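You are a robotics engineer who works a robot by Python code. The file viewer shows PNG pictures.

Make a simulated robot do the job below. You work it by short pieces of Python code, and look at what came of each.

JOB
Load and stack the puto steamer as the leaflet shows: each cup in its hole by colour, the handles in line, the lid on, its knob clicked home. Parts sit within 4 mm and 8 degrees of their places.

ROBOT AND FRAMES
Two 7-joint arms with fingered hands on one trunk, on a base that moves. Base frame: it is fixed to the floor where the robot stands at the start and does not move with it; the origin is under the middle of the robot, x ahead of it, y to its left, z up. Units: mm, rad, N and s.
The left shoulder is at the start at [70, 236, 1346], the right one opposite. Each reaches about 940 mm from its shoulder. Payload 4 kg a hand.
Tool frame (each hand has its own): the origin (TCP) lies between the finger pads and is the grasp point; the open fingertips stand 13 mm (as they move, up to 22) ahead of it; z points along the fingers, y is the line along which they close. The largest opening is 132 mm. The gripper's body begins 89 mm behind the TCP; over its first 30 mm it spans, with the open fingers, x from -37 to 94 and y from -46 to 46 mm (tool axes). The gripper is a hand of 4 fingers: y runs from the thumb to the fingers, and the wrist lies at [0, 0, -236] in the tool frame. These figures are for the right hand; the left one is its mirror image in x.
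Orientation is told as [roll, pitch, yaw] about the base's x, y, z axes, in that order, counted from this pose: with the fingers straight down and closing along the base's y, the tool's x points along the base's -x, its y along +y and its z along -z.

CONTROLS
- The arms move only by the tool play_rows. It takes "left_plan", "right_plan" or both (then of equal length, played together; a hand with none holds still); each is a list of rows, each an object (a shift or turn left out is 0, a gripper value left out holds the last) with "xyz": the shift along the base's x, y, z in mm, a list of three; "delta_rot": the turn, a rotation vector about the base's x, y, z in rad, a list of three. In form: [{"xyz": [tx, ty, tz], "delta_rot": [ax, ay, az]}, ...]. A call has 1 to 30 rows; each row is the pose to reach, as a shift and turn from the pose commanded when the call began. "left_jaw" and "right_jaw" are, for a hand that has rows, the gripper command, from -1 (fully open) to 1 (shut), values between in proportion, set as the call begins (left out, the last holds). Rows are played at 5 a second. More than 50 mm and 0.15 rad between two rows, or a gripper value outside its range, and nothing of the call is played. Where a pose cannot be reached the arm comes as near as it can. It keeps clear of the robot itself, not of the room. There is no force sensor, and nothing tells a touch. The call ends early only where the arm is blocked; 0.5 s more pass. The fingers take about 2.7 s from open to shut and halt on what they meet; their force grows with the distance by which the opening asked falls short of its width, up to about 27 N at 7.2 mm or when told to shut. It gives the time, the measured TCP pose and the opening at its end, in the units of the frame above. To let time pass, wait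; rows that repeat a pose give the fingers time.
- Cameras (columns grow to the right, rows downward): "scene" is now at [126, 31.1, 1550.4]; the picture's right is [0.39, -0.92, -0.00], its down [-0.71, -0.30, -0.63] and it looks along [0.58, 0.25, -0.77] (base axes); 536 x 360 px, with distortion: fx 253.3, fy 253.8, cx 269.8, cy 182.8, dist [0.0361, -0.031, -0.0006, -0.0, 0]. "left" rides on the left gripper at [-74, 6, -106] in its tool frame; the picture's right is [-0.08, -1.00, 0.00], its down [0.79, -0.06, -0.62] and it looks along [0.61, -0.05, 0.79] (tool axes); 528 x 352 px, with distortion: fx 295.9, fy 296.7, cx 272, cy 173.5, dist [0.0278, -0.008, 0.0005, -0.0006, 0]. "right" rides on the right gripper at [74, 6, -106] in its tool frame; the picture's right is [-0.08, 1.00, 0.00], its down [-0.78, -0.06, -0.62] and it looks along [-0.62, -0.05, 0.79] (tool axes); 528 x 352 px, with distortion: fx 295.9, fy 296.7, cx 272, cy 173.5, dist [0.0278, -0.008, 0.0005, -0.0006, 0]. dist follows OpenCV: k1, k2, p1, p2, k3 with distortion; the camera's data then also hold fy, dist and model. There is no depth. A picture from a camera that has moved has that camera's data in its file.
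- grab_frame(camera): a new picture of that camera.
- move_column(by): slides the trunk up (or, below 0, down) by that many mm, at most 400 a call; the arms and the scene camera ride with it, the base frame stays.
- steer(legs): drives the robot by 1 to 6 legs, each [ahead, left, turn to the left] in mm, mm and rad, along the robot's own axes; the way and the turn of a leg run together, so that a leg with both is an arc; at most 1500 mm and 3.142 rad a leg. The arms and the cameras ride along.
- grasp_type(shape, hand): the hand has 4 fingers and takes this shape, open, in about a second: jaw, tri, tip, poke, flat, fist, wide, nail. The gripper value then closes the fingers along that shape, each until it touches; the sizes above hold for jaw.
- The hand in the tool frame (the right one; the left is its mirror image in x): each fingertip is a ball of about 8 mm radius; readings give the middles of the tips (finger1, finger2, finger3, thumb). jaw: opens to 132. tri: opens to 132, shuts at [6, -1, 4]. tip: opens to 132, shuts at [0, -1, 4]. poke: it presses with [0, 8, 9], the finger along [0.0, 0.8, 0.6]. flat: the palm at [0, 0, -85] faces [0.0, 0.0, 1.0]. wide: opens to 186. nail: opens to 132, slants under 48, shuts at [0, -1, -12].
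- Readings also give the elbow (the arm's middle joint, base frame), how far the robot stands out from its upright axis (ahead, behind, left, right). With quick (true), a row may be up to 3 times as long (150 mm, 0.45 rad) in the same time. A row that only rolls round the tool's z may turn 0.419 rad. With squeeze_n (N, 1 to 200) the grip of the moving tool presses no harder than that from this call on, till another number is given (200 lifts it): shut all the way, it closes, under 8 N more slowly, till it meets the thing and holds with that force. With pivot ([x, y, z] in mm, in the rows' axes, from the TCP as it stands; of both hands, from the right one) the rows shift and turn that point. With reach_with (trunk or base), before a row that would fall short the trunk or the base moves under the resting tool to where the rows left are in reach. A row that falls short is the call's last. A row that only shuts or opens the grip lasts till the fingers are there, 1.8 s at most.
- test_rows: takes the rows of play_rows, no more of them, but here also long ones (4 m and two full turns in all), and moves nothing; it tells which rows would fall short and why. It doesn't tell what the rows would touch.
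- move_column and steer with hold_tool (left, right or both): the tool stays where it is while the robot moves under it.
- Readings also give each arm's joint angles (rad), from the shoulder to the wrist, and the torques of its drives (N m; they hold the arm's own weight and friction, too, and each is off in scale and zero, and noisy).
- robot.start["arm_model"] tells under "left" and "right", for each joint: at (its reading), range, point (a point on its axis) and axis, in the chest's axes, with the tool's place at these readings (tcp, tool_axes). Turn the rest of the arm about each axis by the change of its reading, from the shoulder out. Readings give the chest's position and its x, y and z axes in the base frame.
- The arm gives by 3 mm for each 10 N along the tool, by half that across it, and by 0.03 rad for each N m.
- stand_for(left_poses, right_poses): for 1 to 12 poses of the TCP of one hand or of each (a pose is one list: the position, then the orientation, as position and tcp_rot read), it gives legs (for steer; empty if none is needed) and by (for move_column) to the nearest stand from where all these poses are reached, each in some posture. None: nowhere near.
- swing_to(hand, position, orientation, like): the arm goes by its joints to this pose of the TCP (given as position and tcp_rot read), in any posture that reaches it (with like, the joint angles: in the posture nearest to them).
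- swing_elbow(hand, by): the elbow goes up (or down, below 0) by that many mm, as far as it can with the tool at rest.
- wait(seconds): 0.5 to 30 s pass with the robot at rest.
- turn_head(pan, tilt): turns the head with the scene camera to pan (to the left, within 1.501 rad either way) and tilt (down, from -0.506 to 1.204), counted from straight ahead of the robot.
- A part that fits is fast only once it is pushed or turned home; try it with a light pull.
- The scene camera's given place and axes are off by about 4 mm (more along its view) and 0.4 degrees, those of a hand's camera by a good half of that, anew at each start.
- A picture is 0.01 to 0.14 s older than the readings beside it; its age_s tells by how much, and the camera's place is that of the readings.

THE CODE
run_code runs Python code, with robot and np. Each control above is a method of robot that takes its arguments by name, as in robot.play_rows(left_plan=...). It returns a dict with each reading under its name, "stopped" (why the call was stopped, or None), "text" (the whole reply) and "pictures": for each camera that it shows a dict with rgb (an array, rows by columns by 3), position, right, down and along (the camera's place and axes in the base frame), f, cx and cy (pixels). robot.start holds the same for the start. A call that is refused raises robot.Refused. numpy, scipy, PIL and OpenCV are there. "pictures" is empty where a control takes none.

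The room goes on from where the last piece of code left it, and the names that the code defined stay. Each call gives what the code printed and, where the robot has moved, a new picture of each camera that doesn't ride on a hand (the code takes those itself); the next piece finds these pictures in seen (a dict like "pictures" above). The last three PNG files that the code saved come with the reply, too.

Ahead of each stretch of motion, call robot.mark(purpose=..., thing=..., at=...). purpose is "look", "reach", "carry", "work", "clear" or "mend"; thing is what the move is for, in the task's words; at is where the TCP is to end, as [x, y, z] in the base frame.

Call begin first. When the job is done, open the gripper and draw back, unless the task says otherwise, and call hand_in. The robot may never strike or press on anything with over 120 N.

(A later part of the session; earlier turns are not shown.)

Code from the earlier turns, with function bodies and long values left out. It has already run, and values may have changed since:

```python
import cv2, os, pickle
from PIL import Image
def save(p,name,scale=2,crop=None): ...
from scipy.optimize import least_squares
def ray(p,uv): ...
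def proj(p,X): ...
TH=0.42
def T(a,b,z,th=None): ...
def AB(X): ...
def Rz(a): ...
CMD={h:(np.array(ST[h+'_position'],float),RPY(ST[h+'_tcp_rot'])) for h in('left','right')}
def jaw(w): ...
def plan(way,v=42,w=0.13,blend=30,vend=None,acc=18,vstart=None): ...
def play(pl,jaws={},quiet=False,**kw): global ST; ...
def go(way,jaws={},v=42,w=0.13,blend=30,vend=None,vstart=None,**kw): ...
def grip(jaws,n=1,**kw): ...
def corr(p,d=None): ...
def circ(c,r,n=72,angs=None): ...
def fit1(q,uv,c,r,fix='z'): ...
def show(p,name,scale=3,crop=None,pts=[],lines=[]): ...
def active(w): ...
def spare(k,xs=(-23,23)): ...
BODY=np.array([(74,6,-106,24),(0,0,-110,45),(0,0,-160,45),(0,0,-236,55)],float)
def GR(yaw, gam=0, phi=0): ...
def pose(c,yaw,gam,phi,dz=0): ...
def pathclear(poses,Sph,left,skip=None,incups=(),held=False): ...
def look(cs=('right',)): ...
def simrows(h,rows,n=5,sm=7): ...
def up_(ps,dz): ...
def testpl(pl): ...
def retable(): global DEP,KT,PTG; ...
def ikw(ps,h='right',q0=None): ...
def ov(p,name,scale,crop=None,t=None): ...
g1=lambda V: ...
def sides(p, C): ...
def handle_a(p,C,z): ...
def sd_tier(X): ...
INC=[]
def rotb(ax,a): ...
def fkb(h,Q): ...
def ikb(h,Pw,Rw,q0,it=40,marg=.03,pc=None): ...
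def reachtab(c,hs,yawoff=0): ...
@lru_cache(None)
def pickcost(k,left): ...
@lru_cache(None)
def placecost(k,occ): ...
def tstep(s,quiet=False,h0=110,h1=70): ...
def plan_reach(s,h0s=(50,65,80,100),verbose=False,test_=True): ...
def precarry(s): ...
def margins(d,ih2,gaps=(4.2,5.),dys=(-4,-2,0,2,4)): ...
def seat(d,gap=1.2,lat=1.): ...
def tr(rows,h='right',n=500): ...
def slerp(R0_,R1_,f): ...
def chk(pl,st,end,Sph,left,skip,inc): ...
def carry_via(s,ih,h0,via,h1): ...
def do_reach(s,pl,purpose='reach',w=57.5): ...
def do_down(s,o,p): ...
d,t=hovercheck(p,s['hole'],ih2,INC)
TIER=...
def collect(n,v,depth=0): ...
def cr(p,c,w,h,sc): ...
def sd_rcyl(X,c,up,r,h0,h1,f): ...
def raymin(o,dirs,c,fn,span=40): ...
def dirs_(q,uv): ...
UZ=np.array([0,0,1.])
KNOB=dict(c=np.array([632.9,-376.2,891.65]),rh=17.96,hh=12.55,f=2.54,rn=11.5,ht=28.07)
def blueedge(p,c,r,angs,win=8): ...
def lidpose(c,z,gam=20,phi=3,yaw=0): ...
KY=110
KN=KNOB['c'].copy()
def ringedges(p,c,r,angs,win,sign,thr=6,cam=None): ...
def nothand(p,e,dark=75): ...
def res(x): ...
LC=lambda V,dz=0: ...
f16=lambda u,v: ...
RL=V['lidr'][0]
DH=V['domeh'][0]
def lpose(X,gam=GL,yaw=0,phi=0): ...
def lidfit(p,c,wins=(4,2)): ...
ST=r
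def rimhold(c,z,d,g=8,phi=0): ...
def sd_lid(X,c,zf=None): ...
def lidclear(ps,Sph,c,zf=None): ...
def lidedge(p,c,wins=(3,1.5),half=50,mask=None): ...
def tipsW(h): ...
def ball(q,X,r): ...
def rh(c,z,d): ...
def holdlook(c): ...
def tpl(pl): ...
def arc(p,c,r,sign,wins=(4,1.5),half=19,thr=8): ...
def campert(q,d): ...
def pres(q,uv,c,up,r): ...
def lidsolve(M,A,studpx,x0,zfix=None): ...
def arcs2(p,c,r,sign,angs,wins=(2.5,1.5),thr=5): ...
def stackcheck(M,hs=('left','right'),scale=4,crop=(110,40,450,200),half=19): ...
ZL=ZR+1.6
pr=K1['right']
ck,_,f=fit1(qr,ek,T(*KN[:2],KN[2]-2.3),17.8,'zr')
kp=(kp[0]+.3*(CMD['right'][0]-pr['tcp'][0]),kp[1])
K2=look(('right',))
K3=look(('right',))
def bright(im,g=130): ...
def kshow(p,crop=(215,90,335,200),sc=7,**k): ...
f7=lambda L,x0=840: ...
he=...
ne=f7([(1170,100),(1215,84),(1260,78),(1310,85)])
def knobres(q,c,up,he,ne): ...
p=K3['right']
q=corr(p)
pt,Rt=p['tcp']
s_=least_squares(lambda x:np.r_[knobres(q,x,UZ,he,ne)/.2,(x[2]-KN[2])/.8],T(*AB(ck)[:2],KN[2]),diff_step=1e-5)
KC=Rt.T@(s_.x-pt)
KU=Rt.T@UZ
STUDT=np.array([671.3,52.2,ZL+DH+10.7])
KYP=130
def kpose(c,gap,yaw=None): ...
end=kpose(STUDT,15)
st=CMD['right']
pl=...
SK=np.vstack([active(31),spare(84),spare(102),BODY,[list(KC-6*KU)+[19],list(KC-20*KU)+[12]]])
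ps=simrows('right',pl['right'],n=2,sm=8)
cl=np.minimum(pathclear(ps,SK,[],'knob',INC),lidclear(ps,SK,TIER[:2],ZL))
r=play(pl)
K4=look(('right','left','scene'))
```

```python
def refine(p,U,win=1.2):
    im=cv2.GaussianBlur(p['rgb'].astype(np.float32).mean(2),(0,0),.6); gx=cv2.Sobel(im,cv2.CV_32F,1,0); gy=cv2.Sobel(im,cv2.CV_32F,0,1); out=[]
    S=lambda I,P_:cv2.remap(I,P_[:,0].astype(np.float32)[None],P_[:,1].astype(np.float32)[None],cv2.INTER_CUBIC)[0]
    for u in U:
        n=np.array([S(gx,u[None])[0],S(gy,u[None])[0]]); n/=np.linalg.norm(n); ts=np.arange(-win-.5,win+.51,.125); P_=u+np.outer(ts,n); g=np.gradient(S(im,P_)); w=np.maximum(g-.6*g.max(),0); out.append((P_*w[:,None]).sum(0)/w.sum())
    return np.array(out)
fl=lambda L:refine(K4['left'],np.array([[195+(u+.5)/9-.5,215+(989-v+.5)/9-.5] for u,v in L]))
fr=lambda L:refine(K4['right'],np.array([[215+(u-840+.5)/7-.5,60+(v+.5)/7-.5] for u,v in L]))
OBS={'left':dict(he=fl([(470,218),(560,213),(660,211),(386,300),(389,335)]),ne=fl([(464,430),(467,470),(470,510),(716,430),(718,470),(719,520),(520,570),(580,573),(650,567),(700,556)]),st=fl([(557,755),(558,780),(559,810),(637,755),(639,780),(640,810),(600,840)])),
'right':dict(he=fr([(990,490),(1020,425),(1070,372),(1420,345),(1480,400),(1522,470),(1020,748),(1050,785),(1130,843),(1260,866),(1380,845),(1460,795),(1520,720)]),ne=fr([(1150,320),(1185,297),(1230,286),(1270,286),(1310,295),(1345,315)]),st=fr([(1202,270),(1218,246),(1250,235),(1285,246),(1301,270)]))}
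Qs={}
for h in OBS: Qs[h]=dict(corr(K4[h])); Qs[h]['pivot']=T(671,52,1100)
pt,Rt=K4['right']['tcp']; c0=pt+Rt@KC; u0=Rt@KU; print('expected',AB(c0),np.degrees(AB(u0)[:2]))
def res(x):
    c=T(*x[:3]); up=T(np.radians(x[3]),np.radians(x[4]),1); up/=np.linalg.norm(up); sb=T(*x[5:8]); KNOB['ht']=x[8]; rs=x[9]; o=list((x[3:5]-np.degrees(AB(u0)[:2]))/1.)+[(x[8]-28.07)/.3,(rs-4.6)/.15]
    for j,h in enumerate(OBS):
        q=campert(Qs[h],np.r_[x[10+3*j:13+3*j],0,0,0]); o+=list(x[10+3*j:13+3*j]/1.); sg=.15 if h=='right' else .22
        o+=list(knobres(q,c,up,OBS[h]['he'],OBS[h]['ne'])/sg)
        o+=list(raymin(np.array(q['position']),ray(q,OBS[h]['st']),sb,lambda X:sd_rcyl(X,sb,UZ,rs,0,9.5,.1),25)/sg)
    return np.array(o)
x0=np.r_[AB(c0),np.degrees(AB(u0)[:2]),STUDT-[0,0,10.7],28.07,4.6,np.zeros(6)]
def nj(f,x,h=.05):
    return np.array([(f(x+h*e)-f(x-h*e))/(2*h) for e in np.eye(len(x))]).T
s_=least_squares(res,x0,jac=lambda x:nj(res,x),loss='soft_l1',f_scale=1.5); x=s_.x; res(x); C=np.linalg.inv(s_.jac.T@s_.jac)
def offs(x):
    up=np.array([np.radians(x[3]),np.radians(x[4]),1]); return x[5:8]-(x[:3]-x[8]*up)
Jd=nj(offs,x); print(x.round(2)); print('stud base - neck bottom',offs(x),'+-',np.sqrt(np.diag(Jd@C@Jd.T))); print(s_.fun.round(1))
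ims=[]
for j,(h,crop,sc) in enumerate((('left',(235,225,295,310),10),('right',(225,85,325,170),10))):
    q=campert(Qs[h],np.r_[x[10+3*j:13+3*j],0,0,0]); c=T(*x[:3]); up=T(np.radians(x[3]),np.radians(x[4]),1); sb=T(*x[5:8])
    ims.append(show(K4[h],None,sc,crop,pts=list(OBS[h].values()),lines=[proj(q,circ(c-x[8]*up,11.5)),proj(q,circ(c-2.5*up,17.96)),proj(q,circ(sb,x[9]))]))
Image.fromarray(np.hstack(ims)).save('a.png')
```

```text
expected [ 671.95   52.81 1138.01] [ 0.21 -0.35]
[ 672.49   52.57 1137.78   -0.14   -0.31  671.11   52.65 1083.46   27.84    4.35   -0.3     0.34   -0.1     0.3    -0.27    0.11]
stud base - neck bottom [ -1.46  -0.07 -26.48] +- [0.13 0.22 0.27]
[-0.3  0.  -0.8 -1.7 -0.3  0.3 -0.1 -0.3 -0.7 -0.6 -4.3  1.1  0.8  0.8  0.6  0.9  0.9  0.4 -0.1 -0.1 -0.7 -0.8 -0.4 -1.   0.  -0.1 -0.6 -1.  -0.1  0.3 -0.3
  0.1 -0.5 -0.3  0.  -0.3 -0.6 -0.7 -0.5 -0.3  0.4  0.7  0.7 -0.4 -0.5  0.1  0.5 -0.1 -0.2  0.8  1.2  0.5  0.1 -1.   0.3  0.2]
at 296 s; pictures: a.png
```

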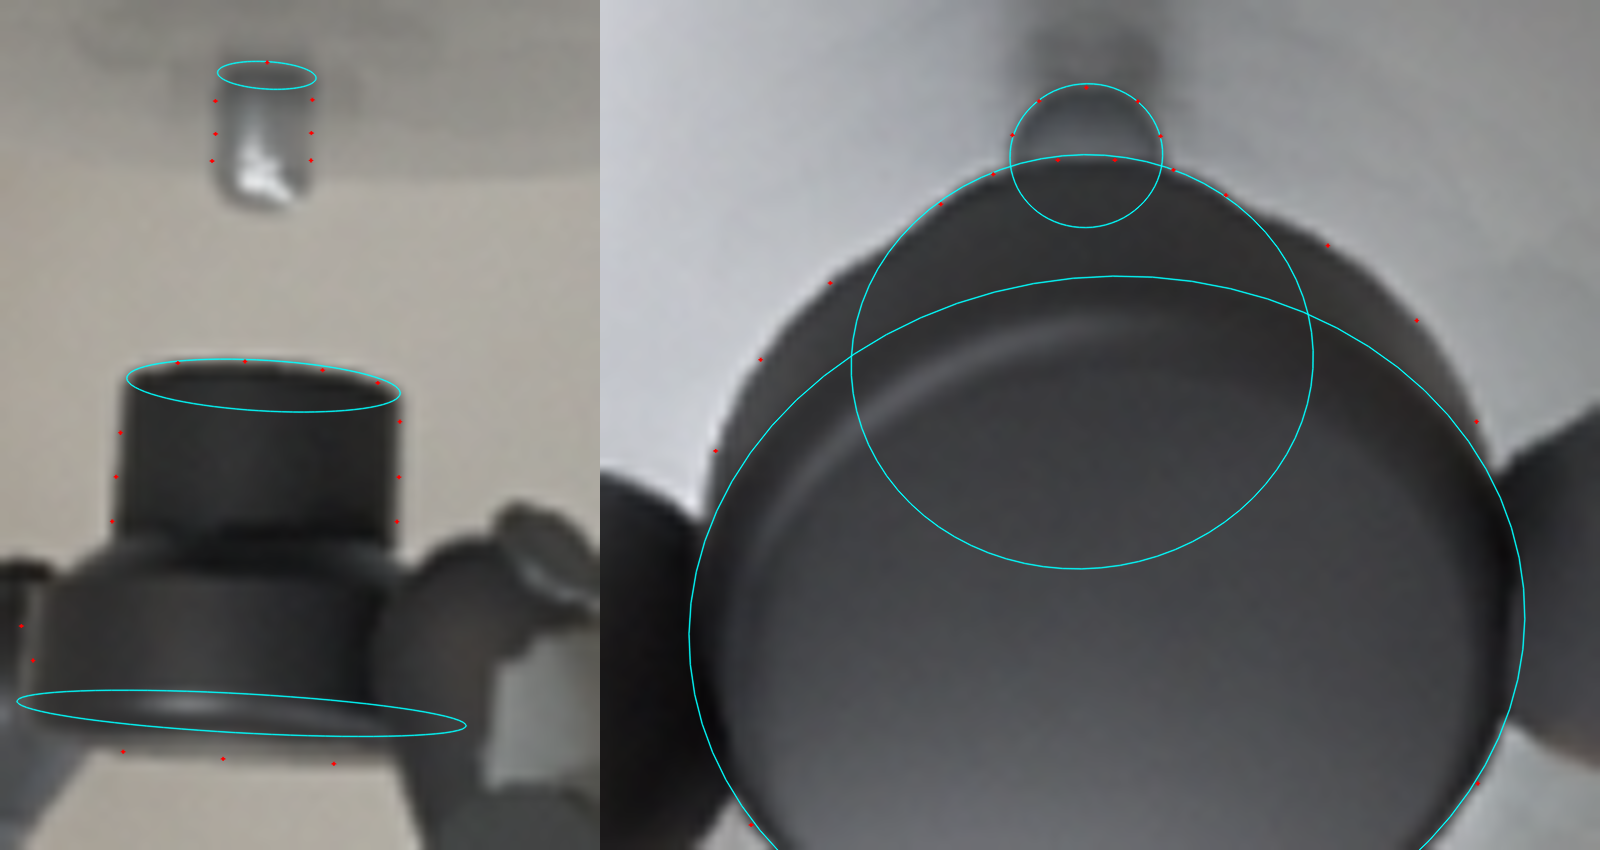

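```python
dK=offs(x); XK=x.copy(); P_H=CMD['right']
tp=(P_H[0]+T(dK[0]+.25,dK[1]+.25,dK[2]+10.7+2),P_H[1])
r=go({'right':[up_(tp,6),tp]},v=6,blend=2,vend=2); print(r['right_joint torques'])
K5=look(('right','left'))
def prof(p,c,zs,span=16):
    q=corr(p); im=p['rgb'].astype(np.float32).mean(2); out=[]
    for z in zs:
        aa=np.arange(-span,span,.05); P_=proj(q,T(c[0],c[1],z)+np.outer(aa,T(1,0,0))); v=cv2.remap(im,P_[:,0].astype(np.float32)[None],P_[:,1].astype(np.float32)[None],cv2.INTER_CUBIC)[0]; g=np.gradient(v); e=[]
        for sg,sl in((-1,aa<0),(1,aa>0)):
            gg=np.where(sl,sg*g,0); i=gg.argmax(); w=np.maximum(gg-.6*gg[i],0)*(abs(aa-aa[i])<1.2); e.append((aa*w).sum()/w.sum())
        out.append(e)
    out=np.array(out); return out.mean(1).round(2),np.diff(out).ravel().round(1)
for K_,zb in((K4,1110),(K5,1096.2)):
    print('stud',prof(K_['left'],XK[5:7],XK[7]+np.array([3,4.5,6,7.5]),6.5),'neck',prof(K_['left'],XK[5:7],zb+np.array([3,5,7,9])))
Image.fromarray(show(K5['left'],None,9,(195,215,335,325))[::-1]).save('b.png'); save(K5['right'],'a.png',2)
for K_ in(K4,K5):
    p=K_['right']; q=corr(p); c=T(XK[5],XK[6],ZL)
    for w_ in(4,2):
        e=nothand(p,ringedges(p,c,RL,np.arange(0,360,2),w_,0,8)); c,_,f=fit1(q,e,c,RL,'zr'); e=e[abs(f)<1]; c,_,f=fit1(q,e,c,RL,'zr')
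    print('lid - tcp',AB(c-p['tcp'][0]),len(e),np.median(abs(f)))
```

```text
right abz [ 669.79   53.65 1123.8 ] err [-0.04  1.37  0.69] rot err [ 2.  3. -5.] open 30.7
t 297.2 stopped None chest [ 171.72  226.35 1352.2 ]
[16.21, -2.5, 5.91, -3.9, -0.05, -0.1, -0.06]
stud (array([0.09, 0.11, 2.13, 2.21]), array([8.6, 8.3, 4.5, 4.5])) neck (array([1.55, 1.59, 1.67, 1.56]), array([23.3, 23.2, 23.2, 23.5]))
stud (array([0.06, 0.14, 0.05, 0.31]), array([8. , 8. , 7.6, 8. ])) neck (array([ 0.04, -0.05, -0.03,  0.06]), array([23.3, 23.4, 23.5, 23.4]))
lid - tcp [ -0.66   0.71 -86.63] 69 0.223126006029703
lid - tcp [ -0.62   0.04 -73.22] 52 0.2043228089996843
at 297 s; pictures: scene, b.png, a.png
```

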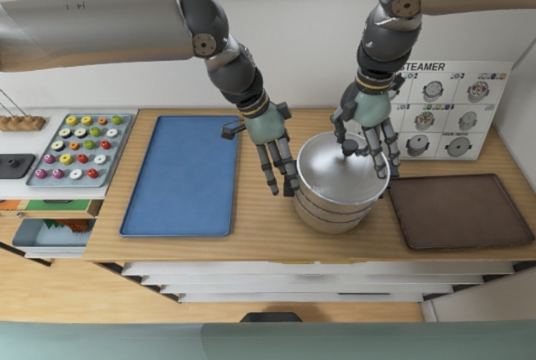

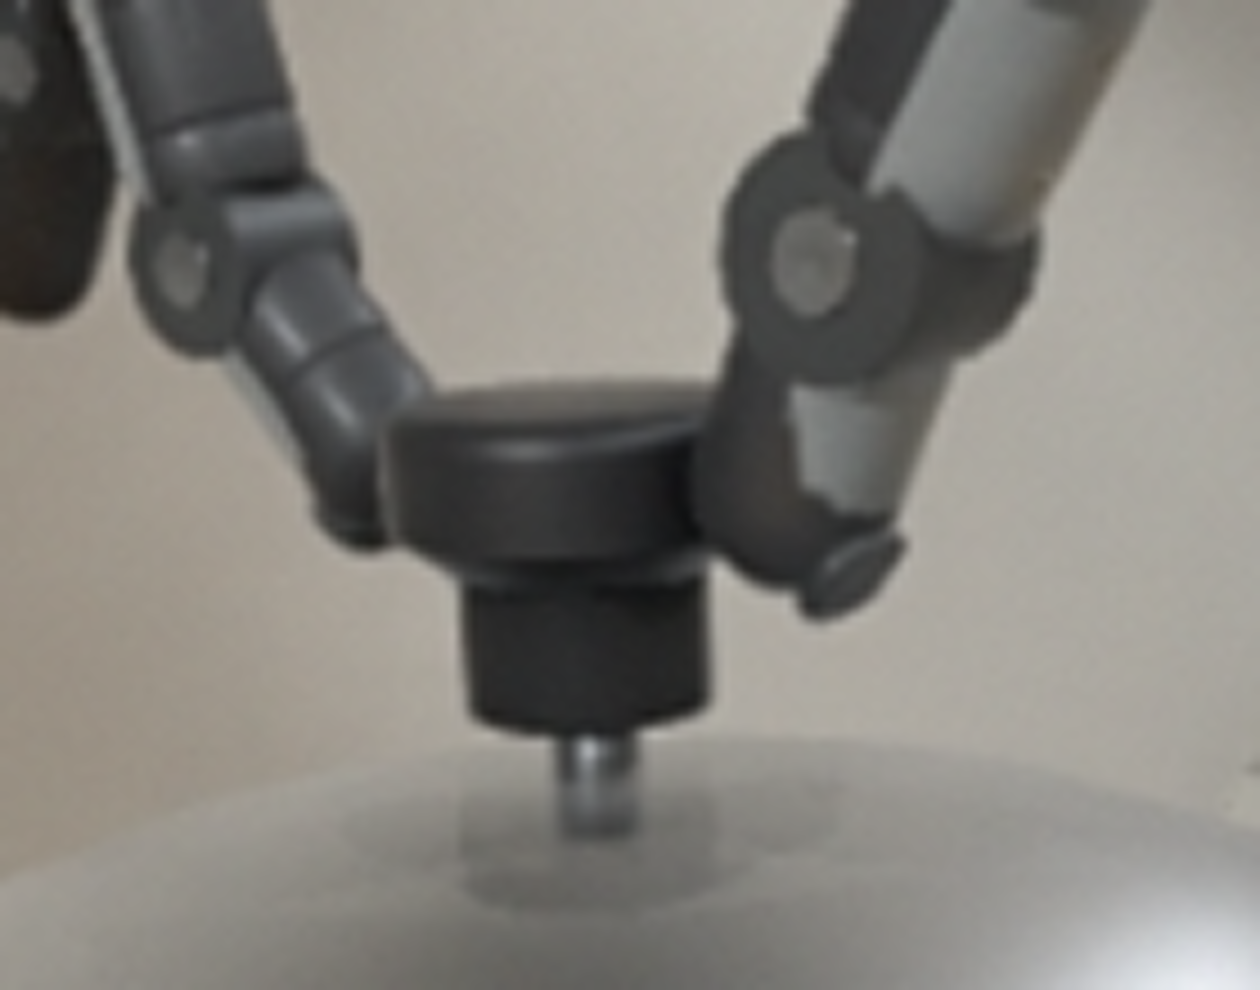

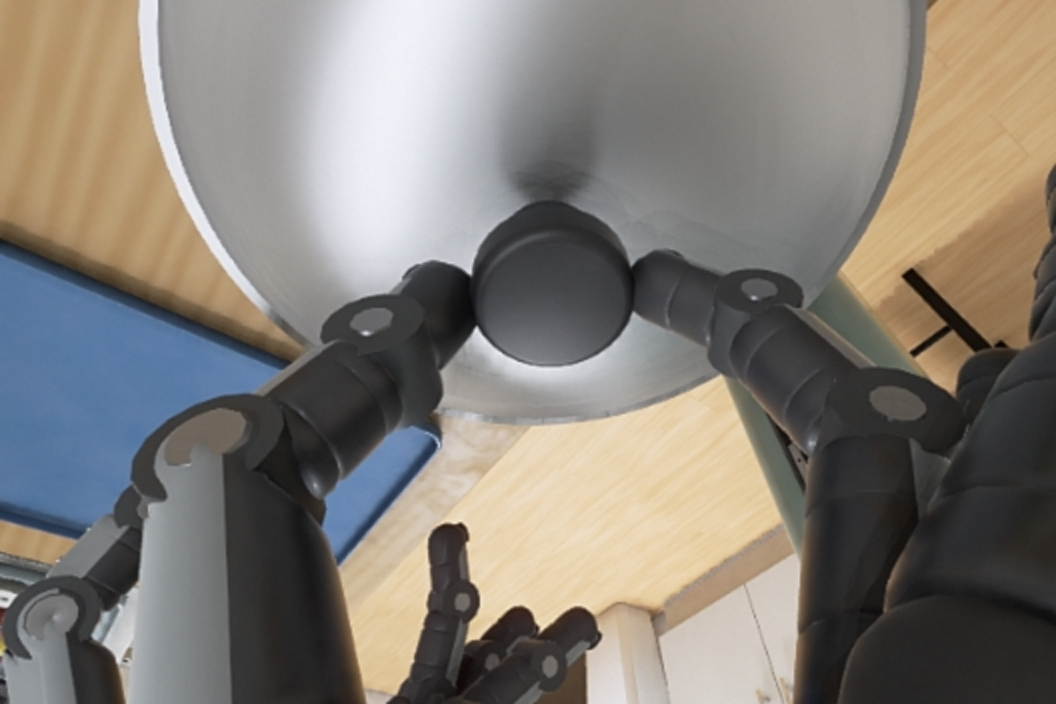

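```python
PK0=(CMD['right'][0]+T(0,-.3,-12.9),CMD['right'][1])   # neck bottom on the dome
robot.mark(purpose='work',thing='knob: press it home on the stud',at=list(PK0[0]))
r=go({'right':[up_(PK0,11),up_(PK0,-1.5)]},v=4,blend=.5,vstart=3,vend=3); print(r['right_joint torques'],r['right_fingertips'])
def kstate(name='b.png',prev=None):
    K_=look(('right','left')); p=K_['left']; q=corr(p); im=p['rgb'].astype(np.float32).mean(2); out=[]
    for da in(-7.5,-6.5,6.5,7.5):
        zs=np.arange(-4,16,.05); X=T(XK[5]+da,XK[6]+np.sqrt(11.5**2-da**2),XK[7])+np.outer(zs,UZ); P_=proj(q,X); v=cv2.remap(im,P_[:,0].astype(np.float32)[None],P_[:,1].astype(np.float32)[None],cv2.INTER_CUBIC)[0]; g=-np.gradient(v); i=g.argmax(); w=np.maximum(g-.6*g[i],0)*(abs(zs-zs[i])<1.2); out.append((zs*w).sum()/w.sum())
    print('neck bottom over stud base',np.round(out,2))
    A=show(p,None,9,(215,215,315,295))[::-1]; Bq=show(K_['right'],None,6,(215,80,335,200)); Image.fromarray(np.hstack([A,Bq])).save(name); return K_
K6=kstate()
```

```text
right abz [ 669.62   52.3  1110.7 ] err [-0.21  0.32  1.99] rot err [ 5.  3. -4.] open 30.3
t 298.5 stopped None chest [ 171.22  226.46 1352.2 ]
[14.55, -2.02, 5.32, -3.14, 0.0, -0.08, -0.08] [[23.5, 88.5, -1.8], [0.1, 22.2, 5.4], [-23.5, 81.4, 1.4], [0.4, -25.1, 3.5]]
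neck bottom over stud base [1.1  1.17 1.19 1.14]
at 299 s; pictures: scene, b.png
```

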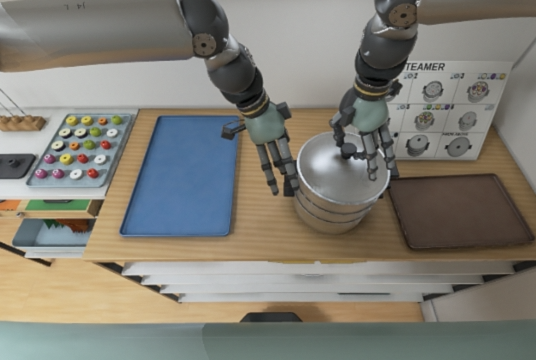

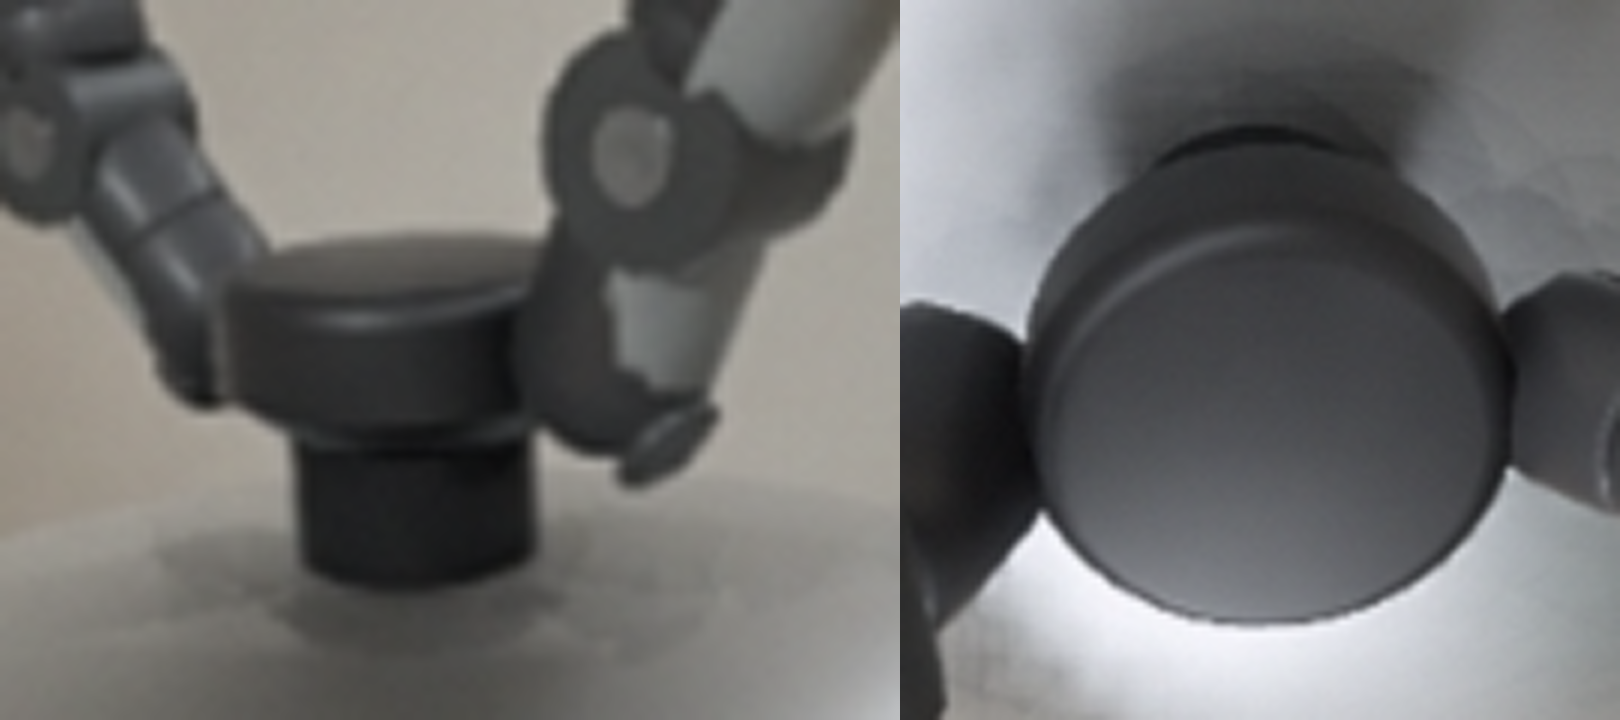

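```python
r=go({'right':[up_(PK0,-8)]},v=2.5,vstart=2,vend=2); print(r['right_joint torques'],r['right_fingertips'])
K7=kstate()
```

```text
right abz [ 671.61   52.83 1106.4 ] err [1.78 0.85 4.19] rot err [ 3. -1. -3.] open 31.4
t 299.6 stopped None chest [ 171.35  226.74 1352.2 ]
[12.14, -2.89, 4.29, -2.04, 0.25, -0.03, -0.01] [[22.6, 86.5, -1.2], [0.1, 22.2, 5.4], [-22.8, 84.9, 0.0], [0.3, -25.4, 2.7]]
neck bottom over stud base [0.98 1.07 1.18 1.2 ]
at 300 s; pictures: scene, b.png
```

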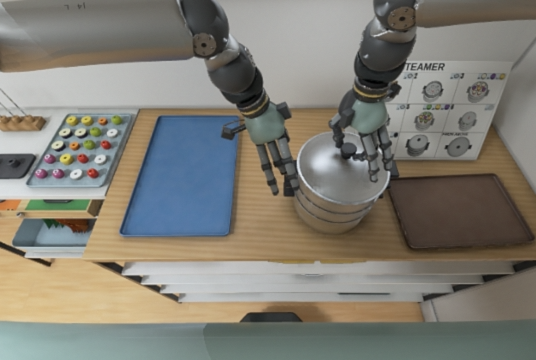

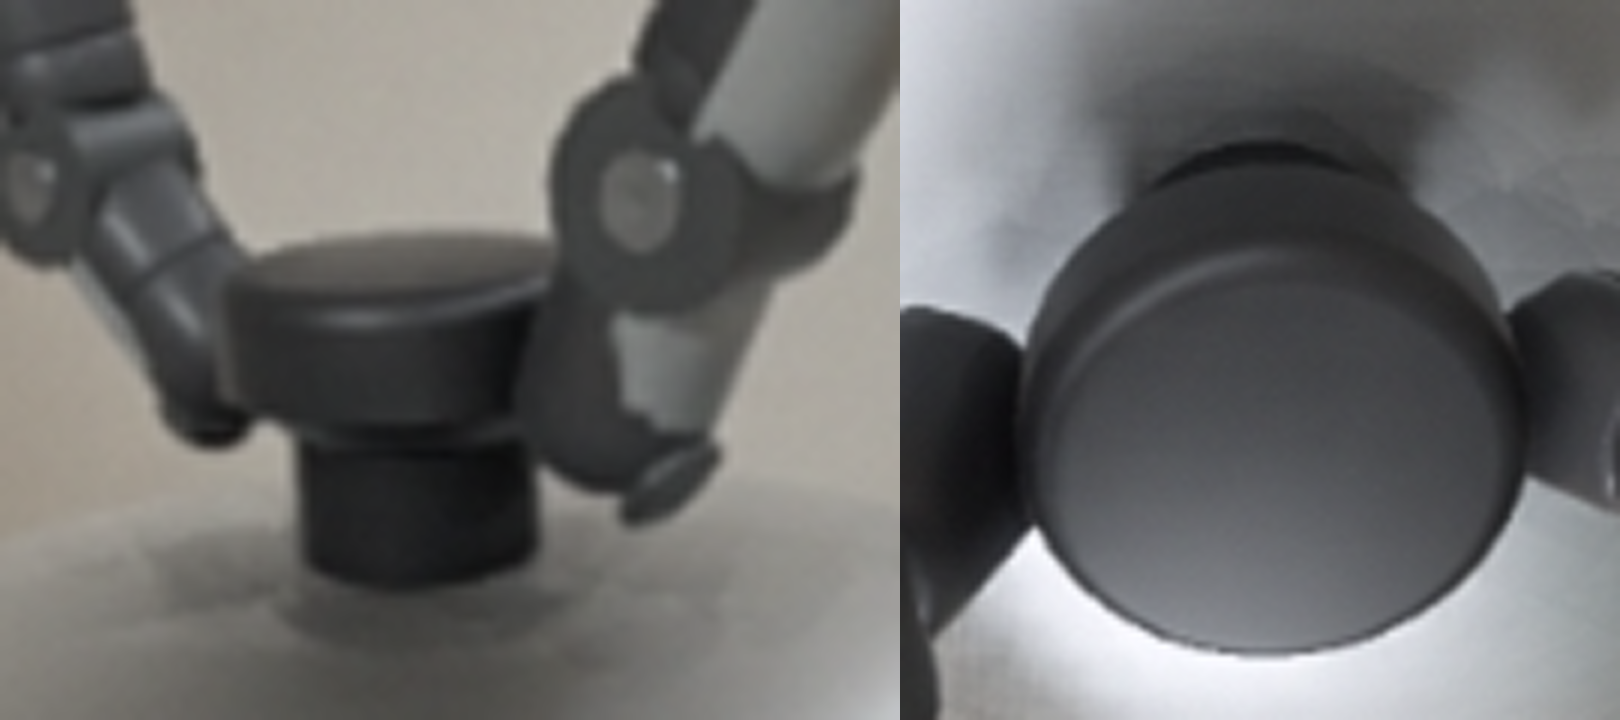

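```python
ims=[]
for K_ in(K4,K5,K6,K7):
    p=K_['left']; q=corr(p); p2=dict(p); p2['rgb']=np.clip((p['rgb'].astype(float)-20)*1.7,0,255).astype(np.uint8)
    sb=T(*XK[5:8])-[-.3,.34,-.1]*np.array(1.)
    ims.append(show(p2,None,16,(240,220,290,255),lines=[])[::-1])
Image.fromarray(np.vstack([np.hstack(ims[:2]),np.hstack(ims[2:])])).save('a.png')
for K_ in(K4,K5,K6,K7):
    im=K_['left']['rgb'].astype(float).mean(2); print(im[222:240,260:264].mean(1).round().astype(int), im[222:240,252:255].mean(1).round().astype(int))
q=corr(K4['left']); sb=T(*XK[5:8])
for z in(0,1,2): print(z,proj(q,np.array([sb+T(0,4.4,z),sb+T(0,11.5,z),sb+T(0,11.5,-.35)])).round(2).tolist())
```

```text
[121 123 122 123 126 129 128 124 117  99  82  86  95 105 115 122 130 139] [124 125 125 125 128 129 134 134 132 128 128 131 133 137 139 145 148 150]
[108 104 100 101 102 104 104 105 102  87  71  74  84  95 100  99  92  88] [109 105  97  97  99 101 108 112 109 109 110 114 120 125 133 140 144 148]
[71 69 70 69 68 66 59 40 27 27 28 28 29 29 29 29 29 29] [77 72 69 67 67 70 68 63 35 26 28 30 31 31 31 31 32 32]
[71 67 67 66 65 63 58 42 28 27 30 30 30 31 31 31 31 31] [76 69 66 64 64 66 65 64 42 30 31 32 33 34 34 34 34 35]
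0 [[261.25, 230.39], [261.56, 228.04], [261.59, 227.64]]
1 [[261.17, 231.53], [261.49, 229.2], [261.59, 227.64]]
2 [[261.1, 232.66], [261.41, 230.36], [261.59, 227.64]]
at 300 s; pictures: a.png
```

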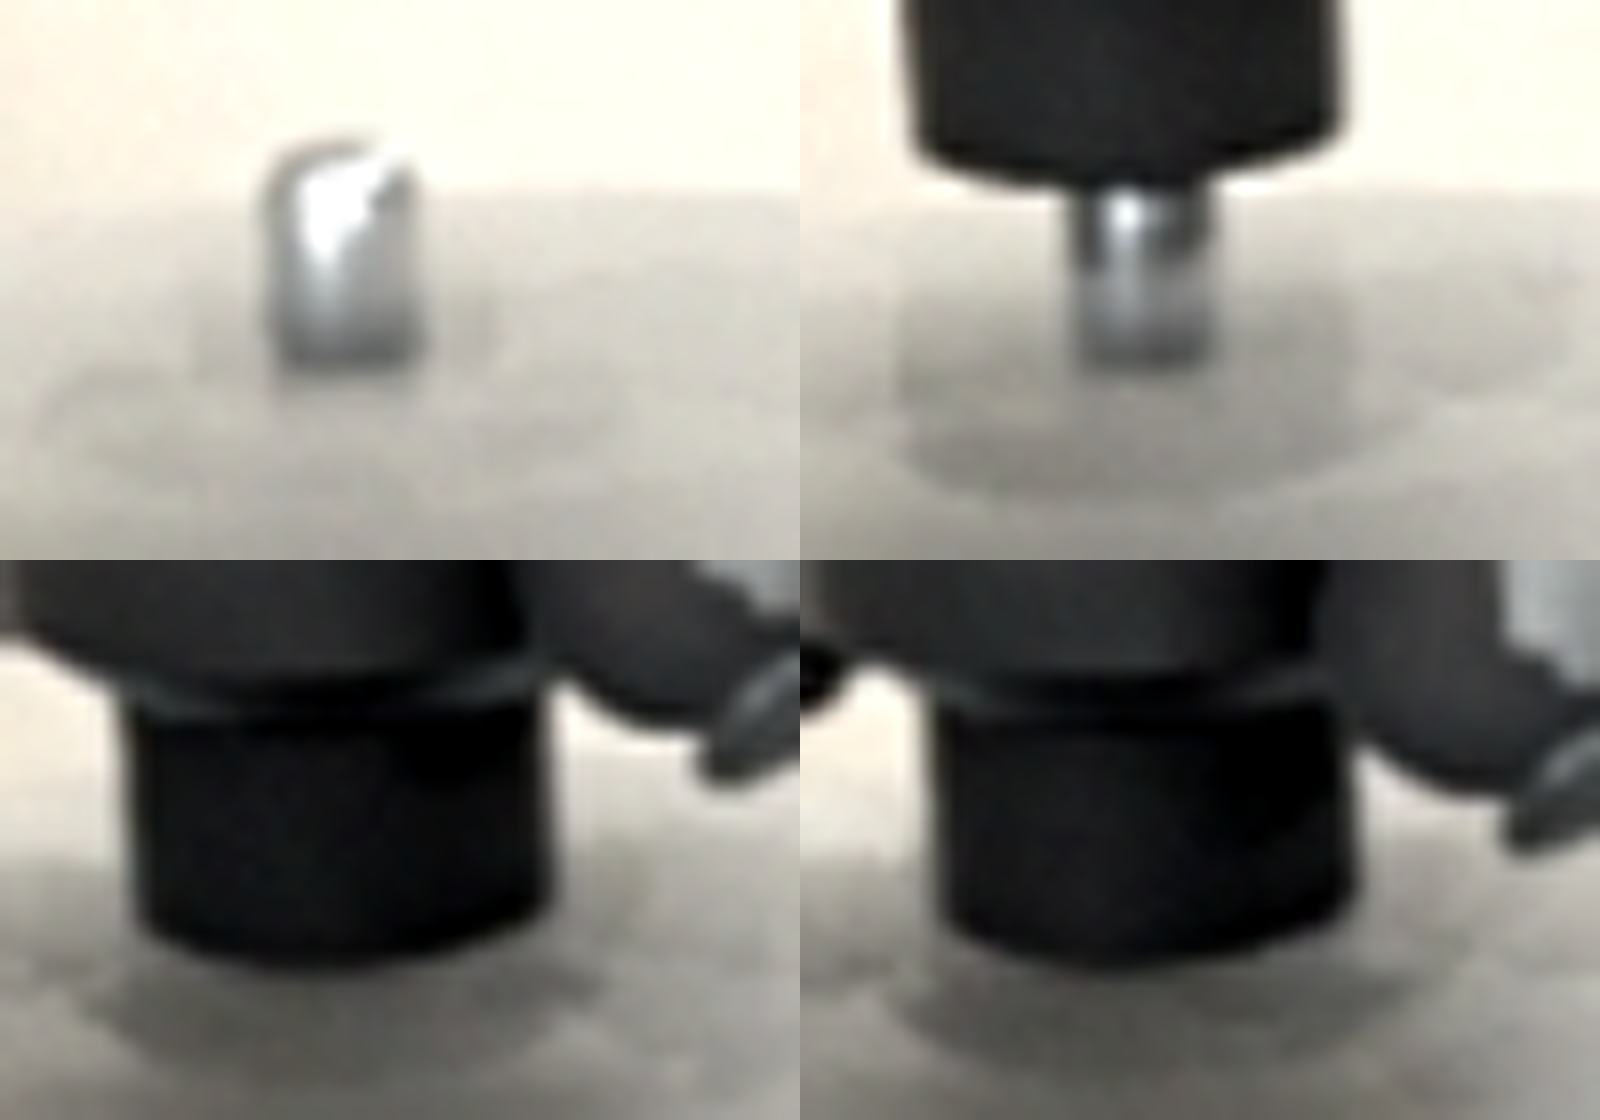

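```python
print(CMD)
print({k:(v if k not in ('pictures','text') else '') for k,v in ST.items()} if isinstance(ST,dict) else ST)
kstate()
```

```text
{'left': (array([ 534.76,  449.08, 1090.  ]), array([[ 0.37, -0.92,  0.16],
       [-0.83, -0.4 , -0.39],
       [ 0.42,  0.02, -0.91]])), 'right': (array([ 590.42,  320.6 , 1102.21]), array([[ 0.9 , -0.44, -0.02],
       [-0.44, -0.9 , -0.03],
       [ 0.  ,  0.03, -1.  ]]))}
{'stopped': None, 'text': '', 'clock': 299.6, 'left_position': [533.8, 450.0, 1089.8], 'left_tcp_rot': [0.015, 0.433, 1.994], 'left_opening': 80.6, 'left_shape': 'nail', 'left_fingertips': [[-22.9, 102.1, -11.9], [0.7, 48.7, 4.9], [22.8, 103.5, -12.7], [0.0, -50.1, 4.2]], 'left_joint angles': [1.77, 0.442, -1.763, 1.806, -0.991, 0.239, -0.133], 'left_joint torques': [16.8, -0.48, 6.6, -1.67, 0.81, 0.2, 0.11], 'left_elbow': [271.8, 760.2, 1414.1], 'right_position': [591.7, 322.1, 1106.4], 'right_tcp_rot': [0.032, -0.002, 2.686], 'right_opening': 31.4, 'right_shape': 'tip', 'right_fingertips': [[22.6, 86.5, -1.2], [0.1, 22.2, 5.4], [-22.8, 84.9, 0.0], [0.3, -25.4, 2.7]], 'right_joint angles': [2.155, 0.538, -2.164, 1.906, -1.182, 0.4, -0.97], 'right_joint torques': [12.14, -2.89, 4.29, -2.04, 0.25, -0.03, -0.01], 'right_elbow': [530.5, 60.2, 1510.3], "right joints allow a turn about the tool's z of": [4.014, -2.094], 'trunk travel left (down, up)': [-832.0, 108.0], 'robot x, y, heading': [61.9, 277.2, 0.422], 'stands out': [581.0, 288.0, 422.0, 470.0], 'chest position': [64.0, 276.9, 1352.2], 'chest axes': [[0.9105, 0.4134, -0.0031], [-0.4134, 0.9105, 0.0002], [0.0029, 0.0011, 1.0]], 'head pan, tilt': [-0.002, 1.0], 'pictures': ''}
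neck bottom over stud base [1.   1.03 1.16 1.22]
at 300 s; pictures: b.png
```

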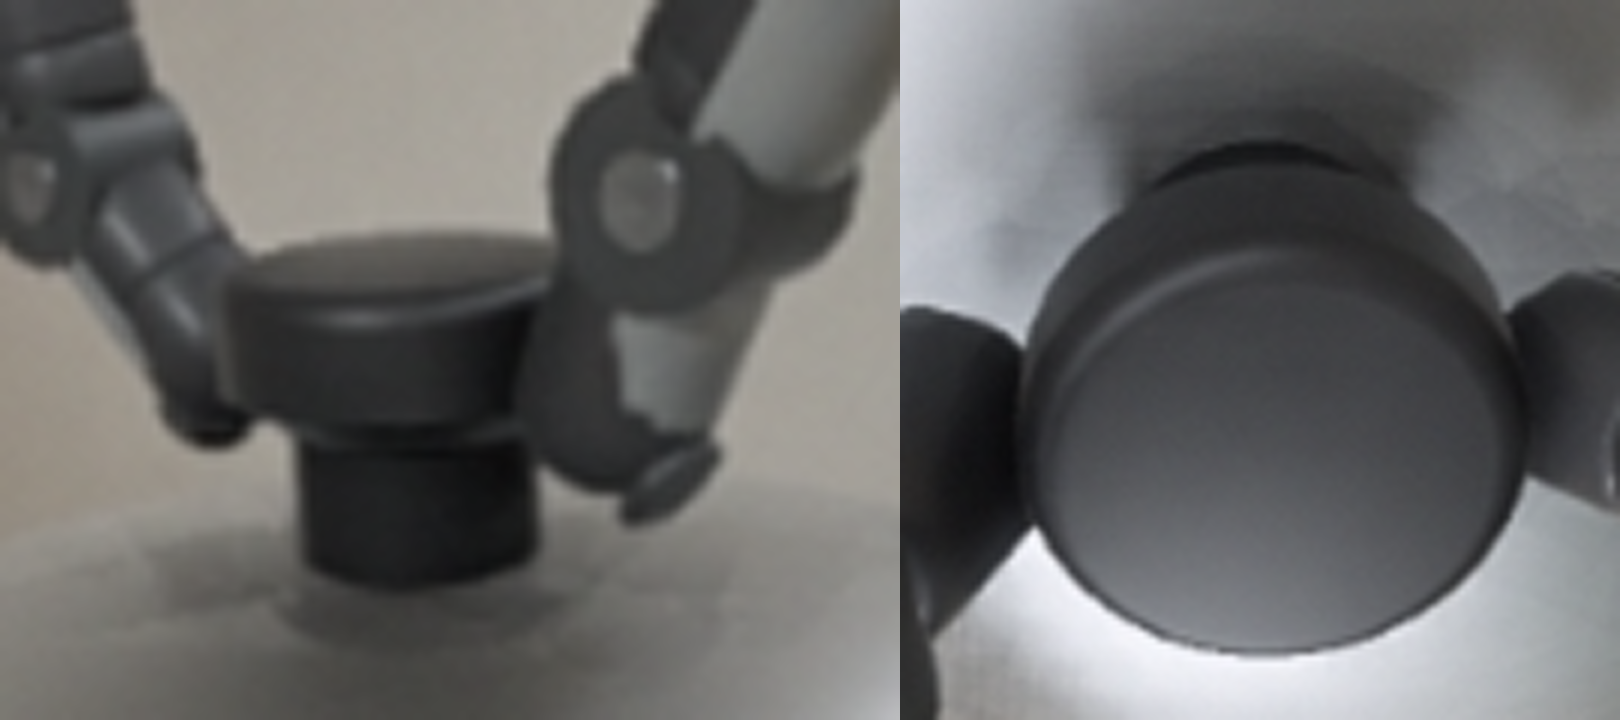

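```python
K0=look(('right','left'))
tgt=up_(CMD['right'],9.0)
robot.mark(purpose='work',thing='knob',at=[float(x) for x in tgt[0]])
r=play({'right':[up_(CMD['right'],d) for d in (3,6,9)]},{})
print(ST['right_position'],ST['right_opening'],ST['right_fingertips'],ST['right_joint torques'])
K1=kstate()
A=show(K0['left'],None,3,(100,150,430,350))[::-1]; B=show(K1['left'],None,3,(100,150,430,350))[::-1]
Image.fromarray(np.vstack([A,B])).save('a.png')
```

```text
right abz [ 670.1    51.65 1111.4 ] err [ 0.27 -0.34  0.19] rot err [ 4.  6. -5.] open 30.8
t 300.7 stopped None chest [ 172.9   226.04 1352.2 ]
[590.8, 320.4, 1111.4] 30.8 [[23.6, 81.3, 1.9], [0.1, 22.2, 5.4], [-22.8, 78.0, 4.2], [0.3, -25.4, 2.7]] [16.6, -1.89, 6.38, -4.01, -0.09, -0.13, -0.03]
neck bottom over stud base [3.83 3.85 3.91 3.88]
at 301 s; pictures: scene, b.png, a.png
```

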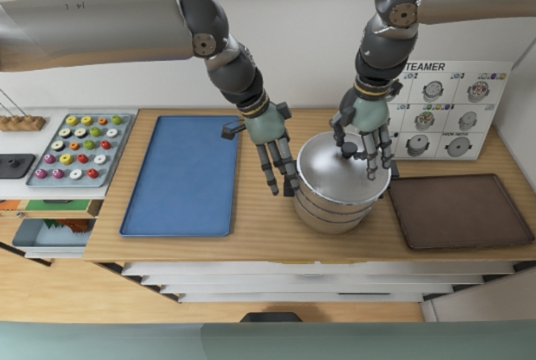

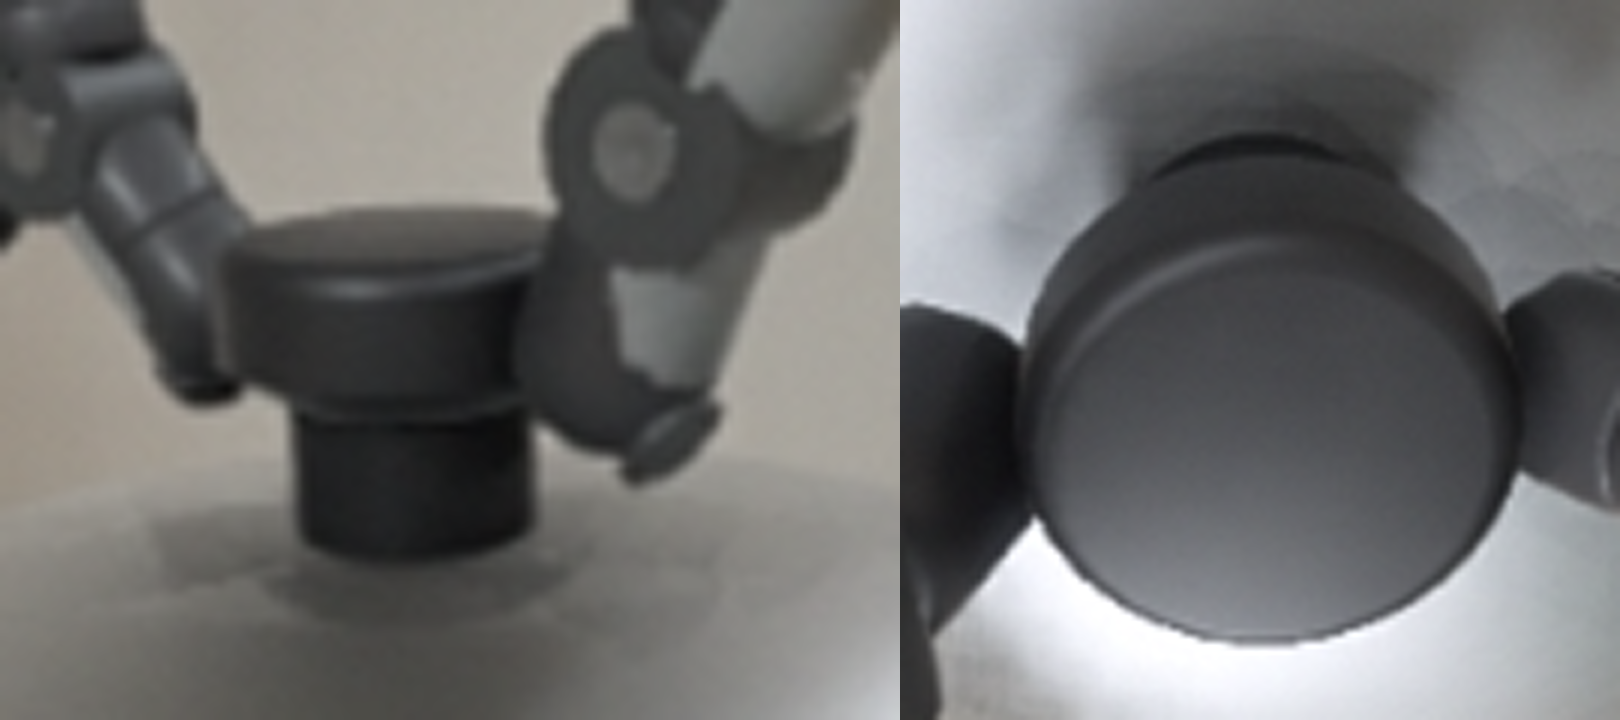

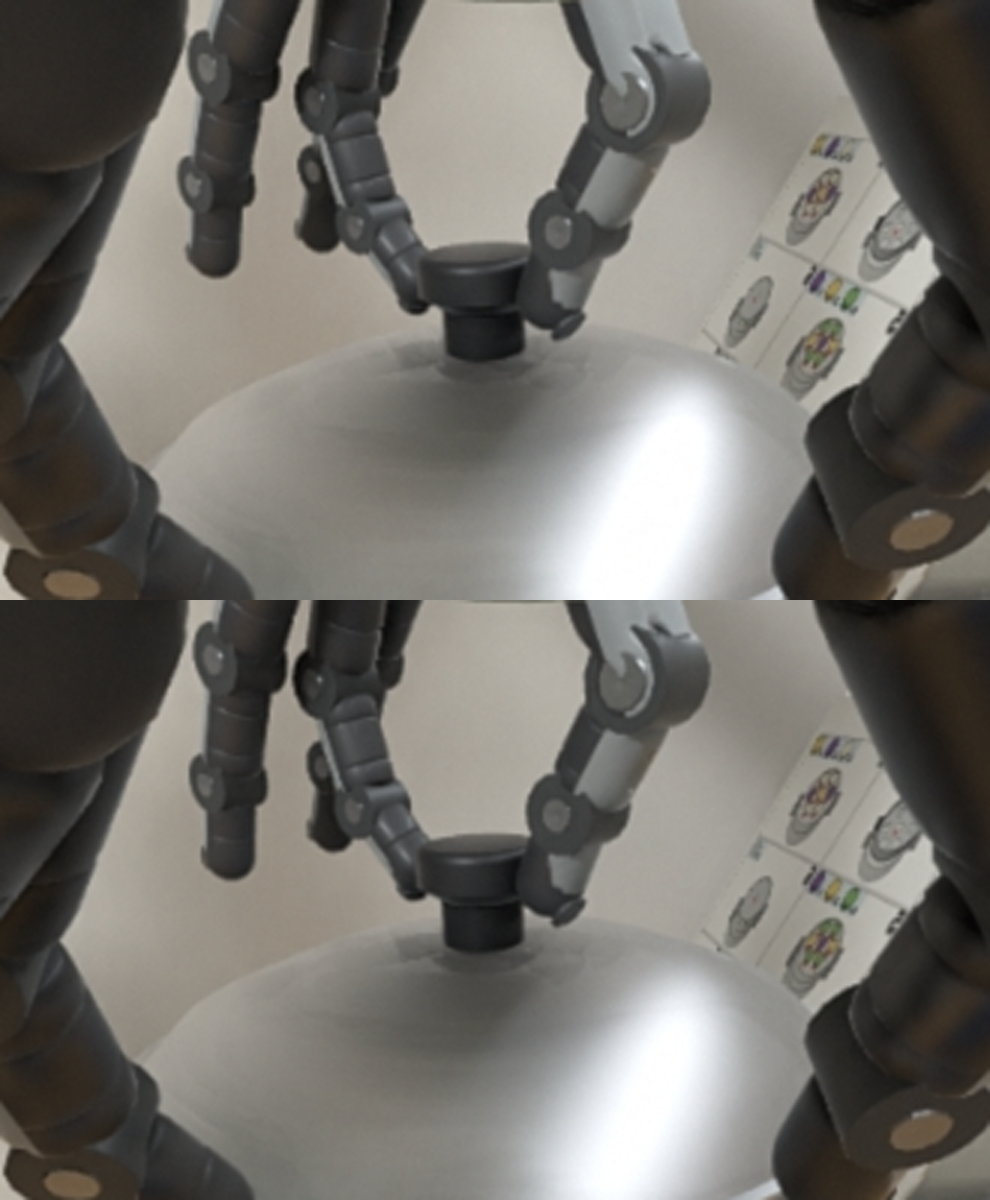

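```python
def edge_rows(im,cols,r0,r1,sign):
    out=[]
    for c in cols:
        v=im[r0:r1,c-2:c+3].mean(1); v=cv2.GaussianBlur(v[:,None],(1,0),sigmaX=.1,sigmaY=.7)[:,0] if False else v
        g=sign*np.gradient(v); i=g.argmax(); w=np.maximum(g-.4*g[i],0)*(abs(np.arange(len(g))-i)<3); out.append(r0+(np.arange(len(g))*w).sum()/w.sum())
    return np.array(out)
def rb(p): 
    a=p['rgb'].astype(np.float32); return a[...,0]-a[...,2]
import matplotlib
matplotlib.use('Agg'); import matplotlib.pyplot as plt
fig,ax=plt.subplots(2,4,figsize=(16,8))
for a_,c in zip(ax.ravel(),(170,200,225,250,262,275,300,335)):
    for K,l in((K0,'before'),(K1,'pulled')):
        im=K['left']['rgb'].astype(np.float32)
        a_.plot(np.arange(190,260),im[190:260,c-3:c+4].mean((1,2)),label=l)
    a_.set_title(str(c)); a_.grid()
ax[0,0].legend(); plt.tight_layout(); plt.savefig('a.png',dpi=90)
d=np.abs(K0['left']['rgb'].astype(int)-K1['left']['rgb'].astype(int)).mean(2)
Image.fromarray(np.clip(d*12,0,255).astype(np.uint8)[::-1]).resize((1056,704)).save('b.png')
print(K0['left']['position'],K1['left']['position'])
```

```text
Traceback (most recent call last):
  File "code182", line 9, in <module>
    import matplotlib
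ModuleNotFoundError: No module named 'matplotlib'
at 301 s; pictures: none, as the robot has not moved
```

```python
np.set_printoptions(linewidth=250)
for c in (170,190,210,230,262,290,310,330):
    print('col',c)
    for K in (K0,K1):
        im=K['left']['rgb'].astype(np.float32)
        v=(im[...,0]-im[...,2])[:,c-2:c+3].mean(1) if c!=262 else im[:,c-2:c+3].mean((1,2))
        rr=np.arange(200,250) if c!=262 else np.arange(218,240)
        print('  ',np.round(v[rr]).astype(int))
d=np.abs(K0['left']['rgb'].astype(int)-K1['left']['rgb'].astype(int)).mean(2)
Image.fromarray(np.clip(d*12,0,255).astype(np.uint8)[::-1]).resize((1056,704)).save('b.png')
A=show(K0['left'],None,2,(0,0,528,352))[::-1]; B=show(K1['left'],None,2,(0,0,528,352))[::-1]
Image.fromarray(np.vstack([A,B])).save('a.png')
print(K0['left']['position'],K1['left']['position'])
```

```text
col 170
   [12 13 13 14 13 13 13 13 14 14 14 14 15 16 17 18 19 19 19 19 19 19 19 19 19 19 19 19 20 20 19 19 19 20 20 20 20 20 19 19 19 19 19 19 19 20 20 20 20 20]
   [11 11 11 11 11 11 12 12 12 12 12 12 13 13 14 14 14 14 15 16 17 18 18 18 19 19 20 19 18 18 18 18 19 19 19 19 19 19 18 19 19 19 19 19 20 20 19 18 18 19]
col 190
   [11 11 11 11 11 12 11 11 11 11 12 12 12 12 11 11 11 11 12 12 12 13 14 15 17 19 21 21 21 22 22 22 22 22 22 23 23 23 22 22 21 22 22 22 22 22 22 22 22 22]
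   [11 10 10 10 10 11 11 11 11 10 11 10 10 10 11 12 11 11 10 10 10 11 12 12 12 11 12 14 17 20 21 21 21 22 22 22 21 22 22 21 21 21 21 21 21 20 20 21 21 22]
col 210
   [10 10 10 10 10 10 10 10 10 10  9 10 10 10 10 10 10 11 10 10 10 10 11 11 11 11 12 11 11 11 12 13 15 17 20 21 22 23 23 22 22 22 21 21 21 21 21 21 21 21]
   [10  9  9 10 10  9  9  9  9  9  9 10 10  9  9  9  9  9  9 10 10 10 10 10 11 11 11 11 10 10 11 11 11 11 12 14 16 18 20 21 21 22 21 21 21 21 22 21 21 20]
col 230
   [ 9  8  9  9  8  9  9  9  8  7  7  7  8  9  9  8  8  8  7  8  8  9  9  9  9  8  8  8  9  9  9  9  9  9  9  9 10 11 13 16 18 20 19 19 19 19 18 17 17 17]
   [ 9  8  8  8  8  9  8  8  7  7  7  6  6  7  7  8  7  8  8  8  8  7  8  8  8  7  7  7  7  7  7  7  7  7  8  9  9  9  9  9 11 13 15 17 18 19 18 18 18 18]
col 262
   [75 75 76 76 73 70 69 69 67 65 59 45 28 28 29 30 31 31 31 32 32 31]
   [73 73 73 73 73 74 74 70 67 67 67 66 63 58 42 27 25 27 27 28 29 30]
col 290
   [-1 -1  0  0  0  0  1  1  1  1  1  2  3  3  4  4  4  3  3  3  4  3  3  4  4  4  5  5  5  5  5  6  8  7  7  6  6  5  3  1  0 -2 -3 -2 -2 -2 -1 -1 -1 -1]
   [-3 -2 -2 -1 -1  0  0 -1 -1  1  1  2  2  1  1  2  3  3  3  4  4  4  4  4  5  4  4  4  4  5  5  5  5  6  6  7  7  7  8  7  6  6  5  2  1 -1 -2 -2 -3 -2]
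col 310
   [-8 -8 -8 -7 -7 -7 -7 -7 -6 -5 -5 -5 -5 -4 -4 -3 -2  0  0  1  1  1  2  3  3  4  4  4  5  5  5  5  5  6  6  7  7  7  7  9 11 12 12 12 12 12 12 12 12 12]
   [-8 -8 -9 -8 -8 -8 -7 -8 -8 -7 -7 -6 -5 -5 -4 -4 -4 -3 -2 -1  0  0  1  1  1  2  3  4  3  4  4  4  5  5  6  5  6  6  6  6  7  8 10 11 12 12 11 11 11 11]
col 330
   [  0   0   0   0   0   0   0   0  -1  -2  -4  -6  -8  -9 -10  -9  -8  -7  -8  -7  -7  -6  -6  -4  -3  -2   0   1   2   3   3   4   5   8  10  10  11  10  10  11  11  11  10  11  11  11  12  12  11  11]
   [-5 -5 -5 -5 -5 -5 -6 -6 -6 -7 -8 -8 -8 -8 -8 -8 -8 -8 -7 -8 -8 -7 -6 -6 -5 -5 -3 -2 -1  0  1  2  3  4  6  8  9 10 10 11 11 11 11 11 11 11 11 10 10  9]
[ 483.95  548.95 1155.39] [ 484.3   548.85 1155.64]
at 301 s; pictures: b.png, a.png
```

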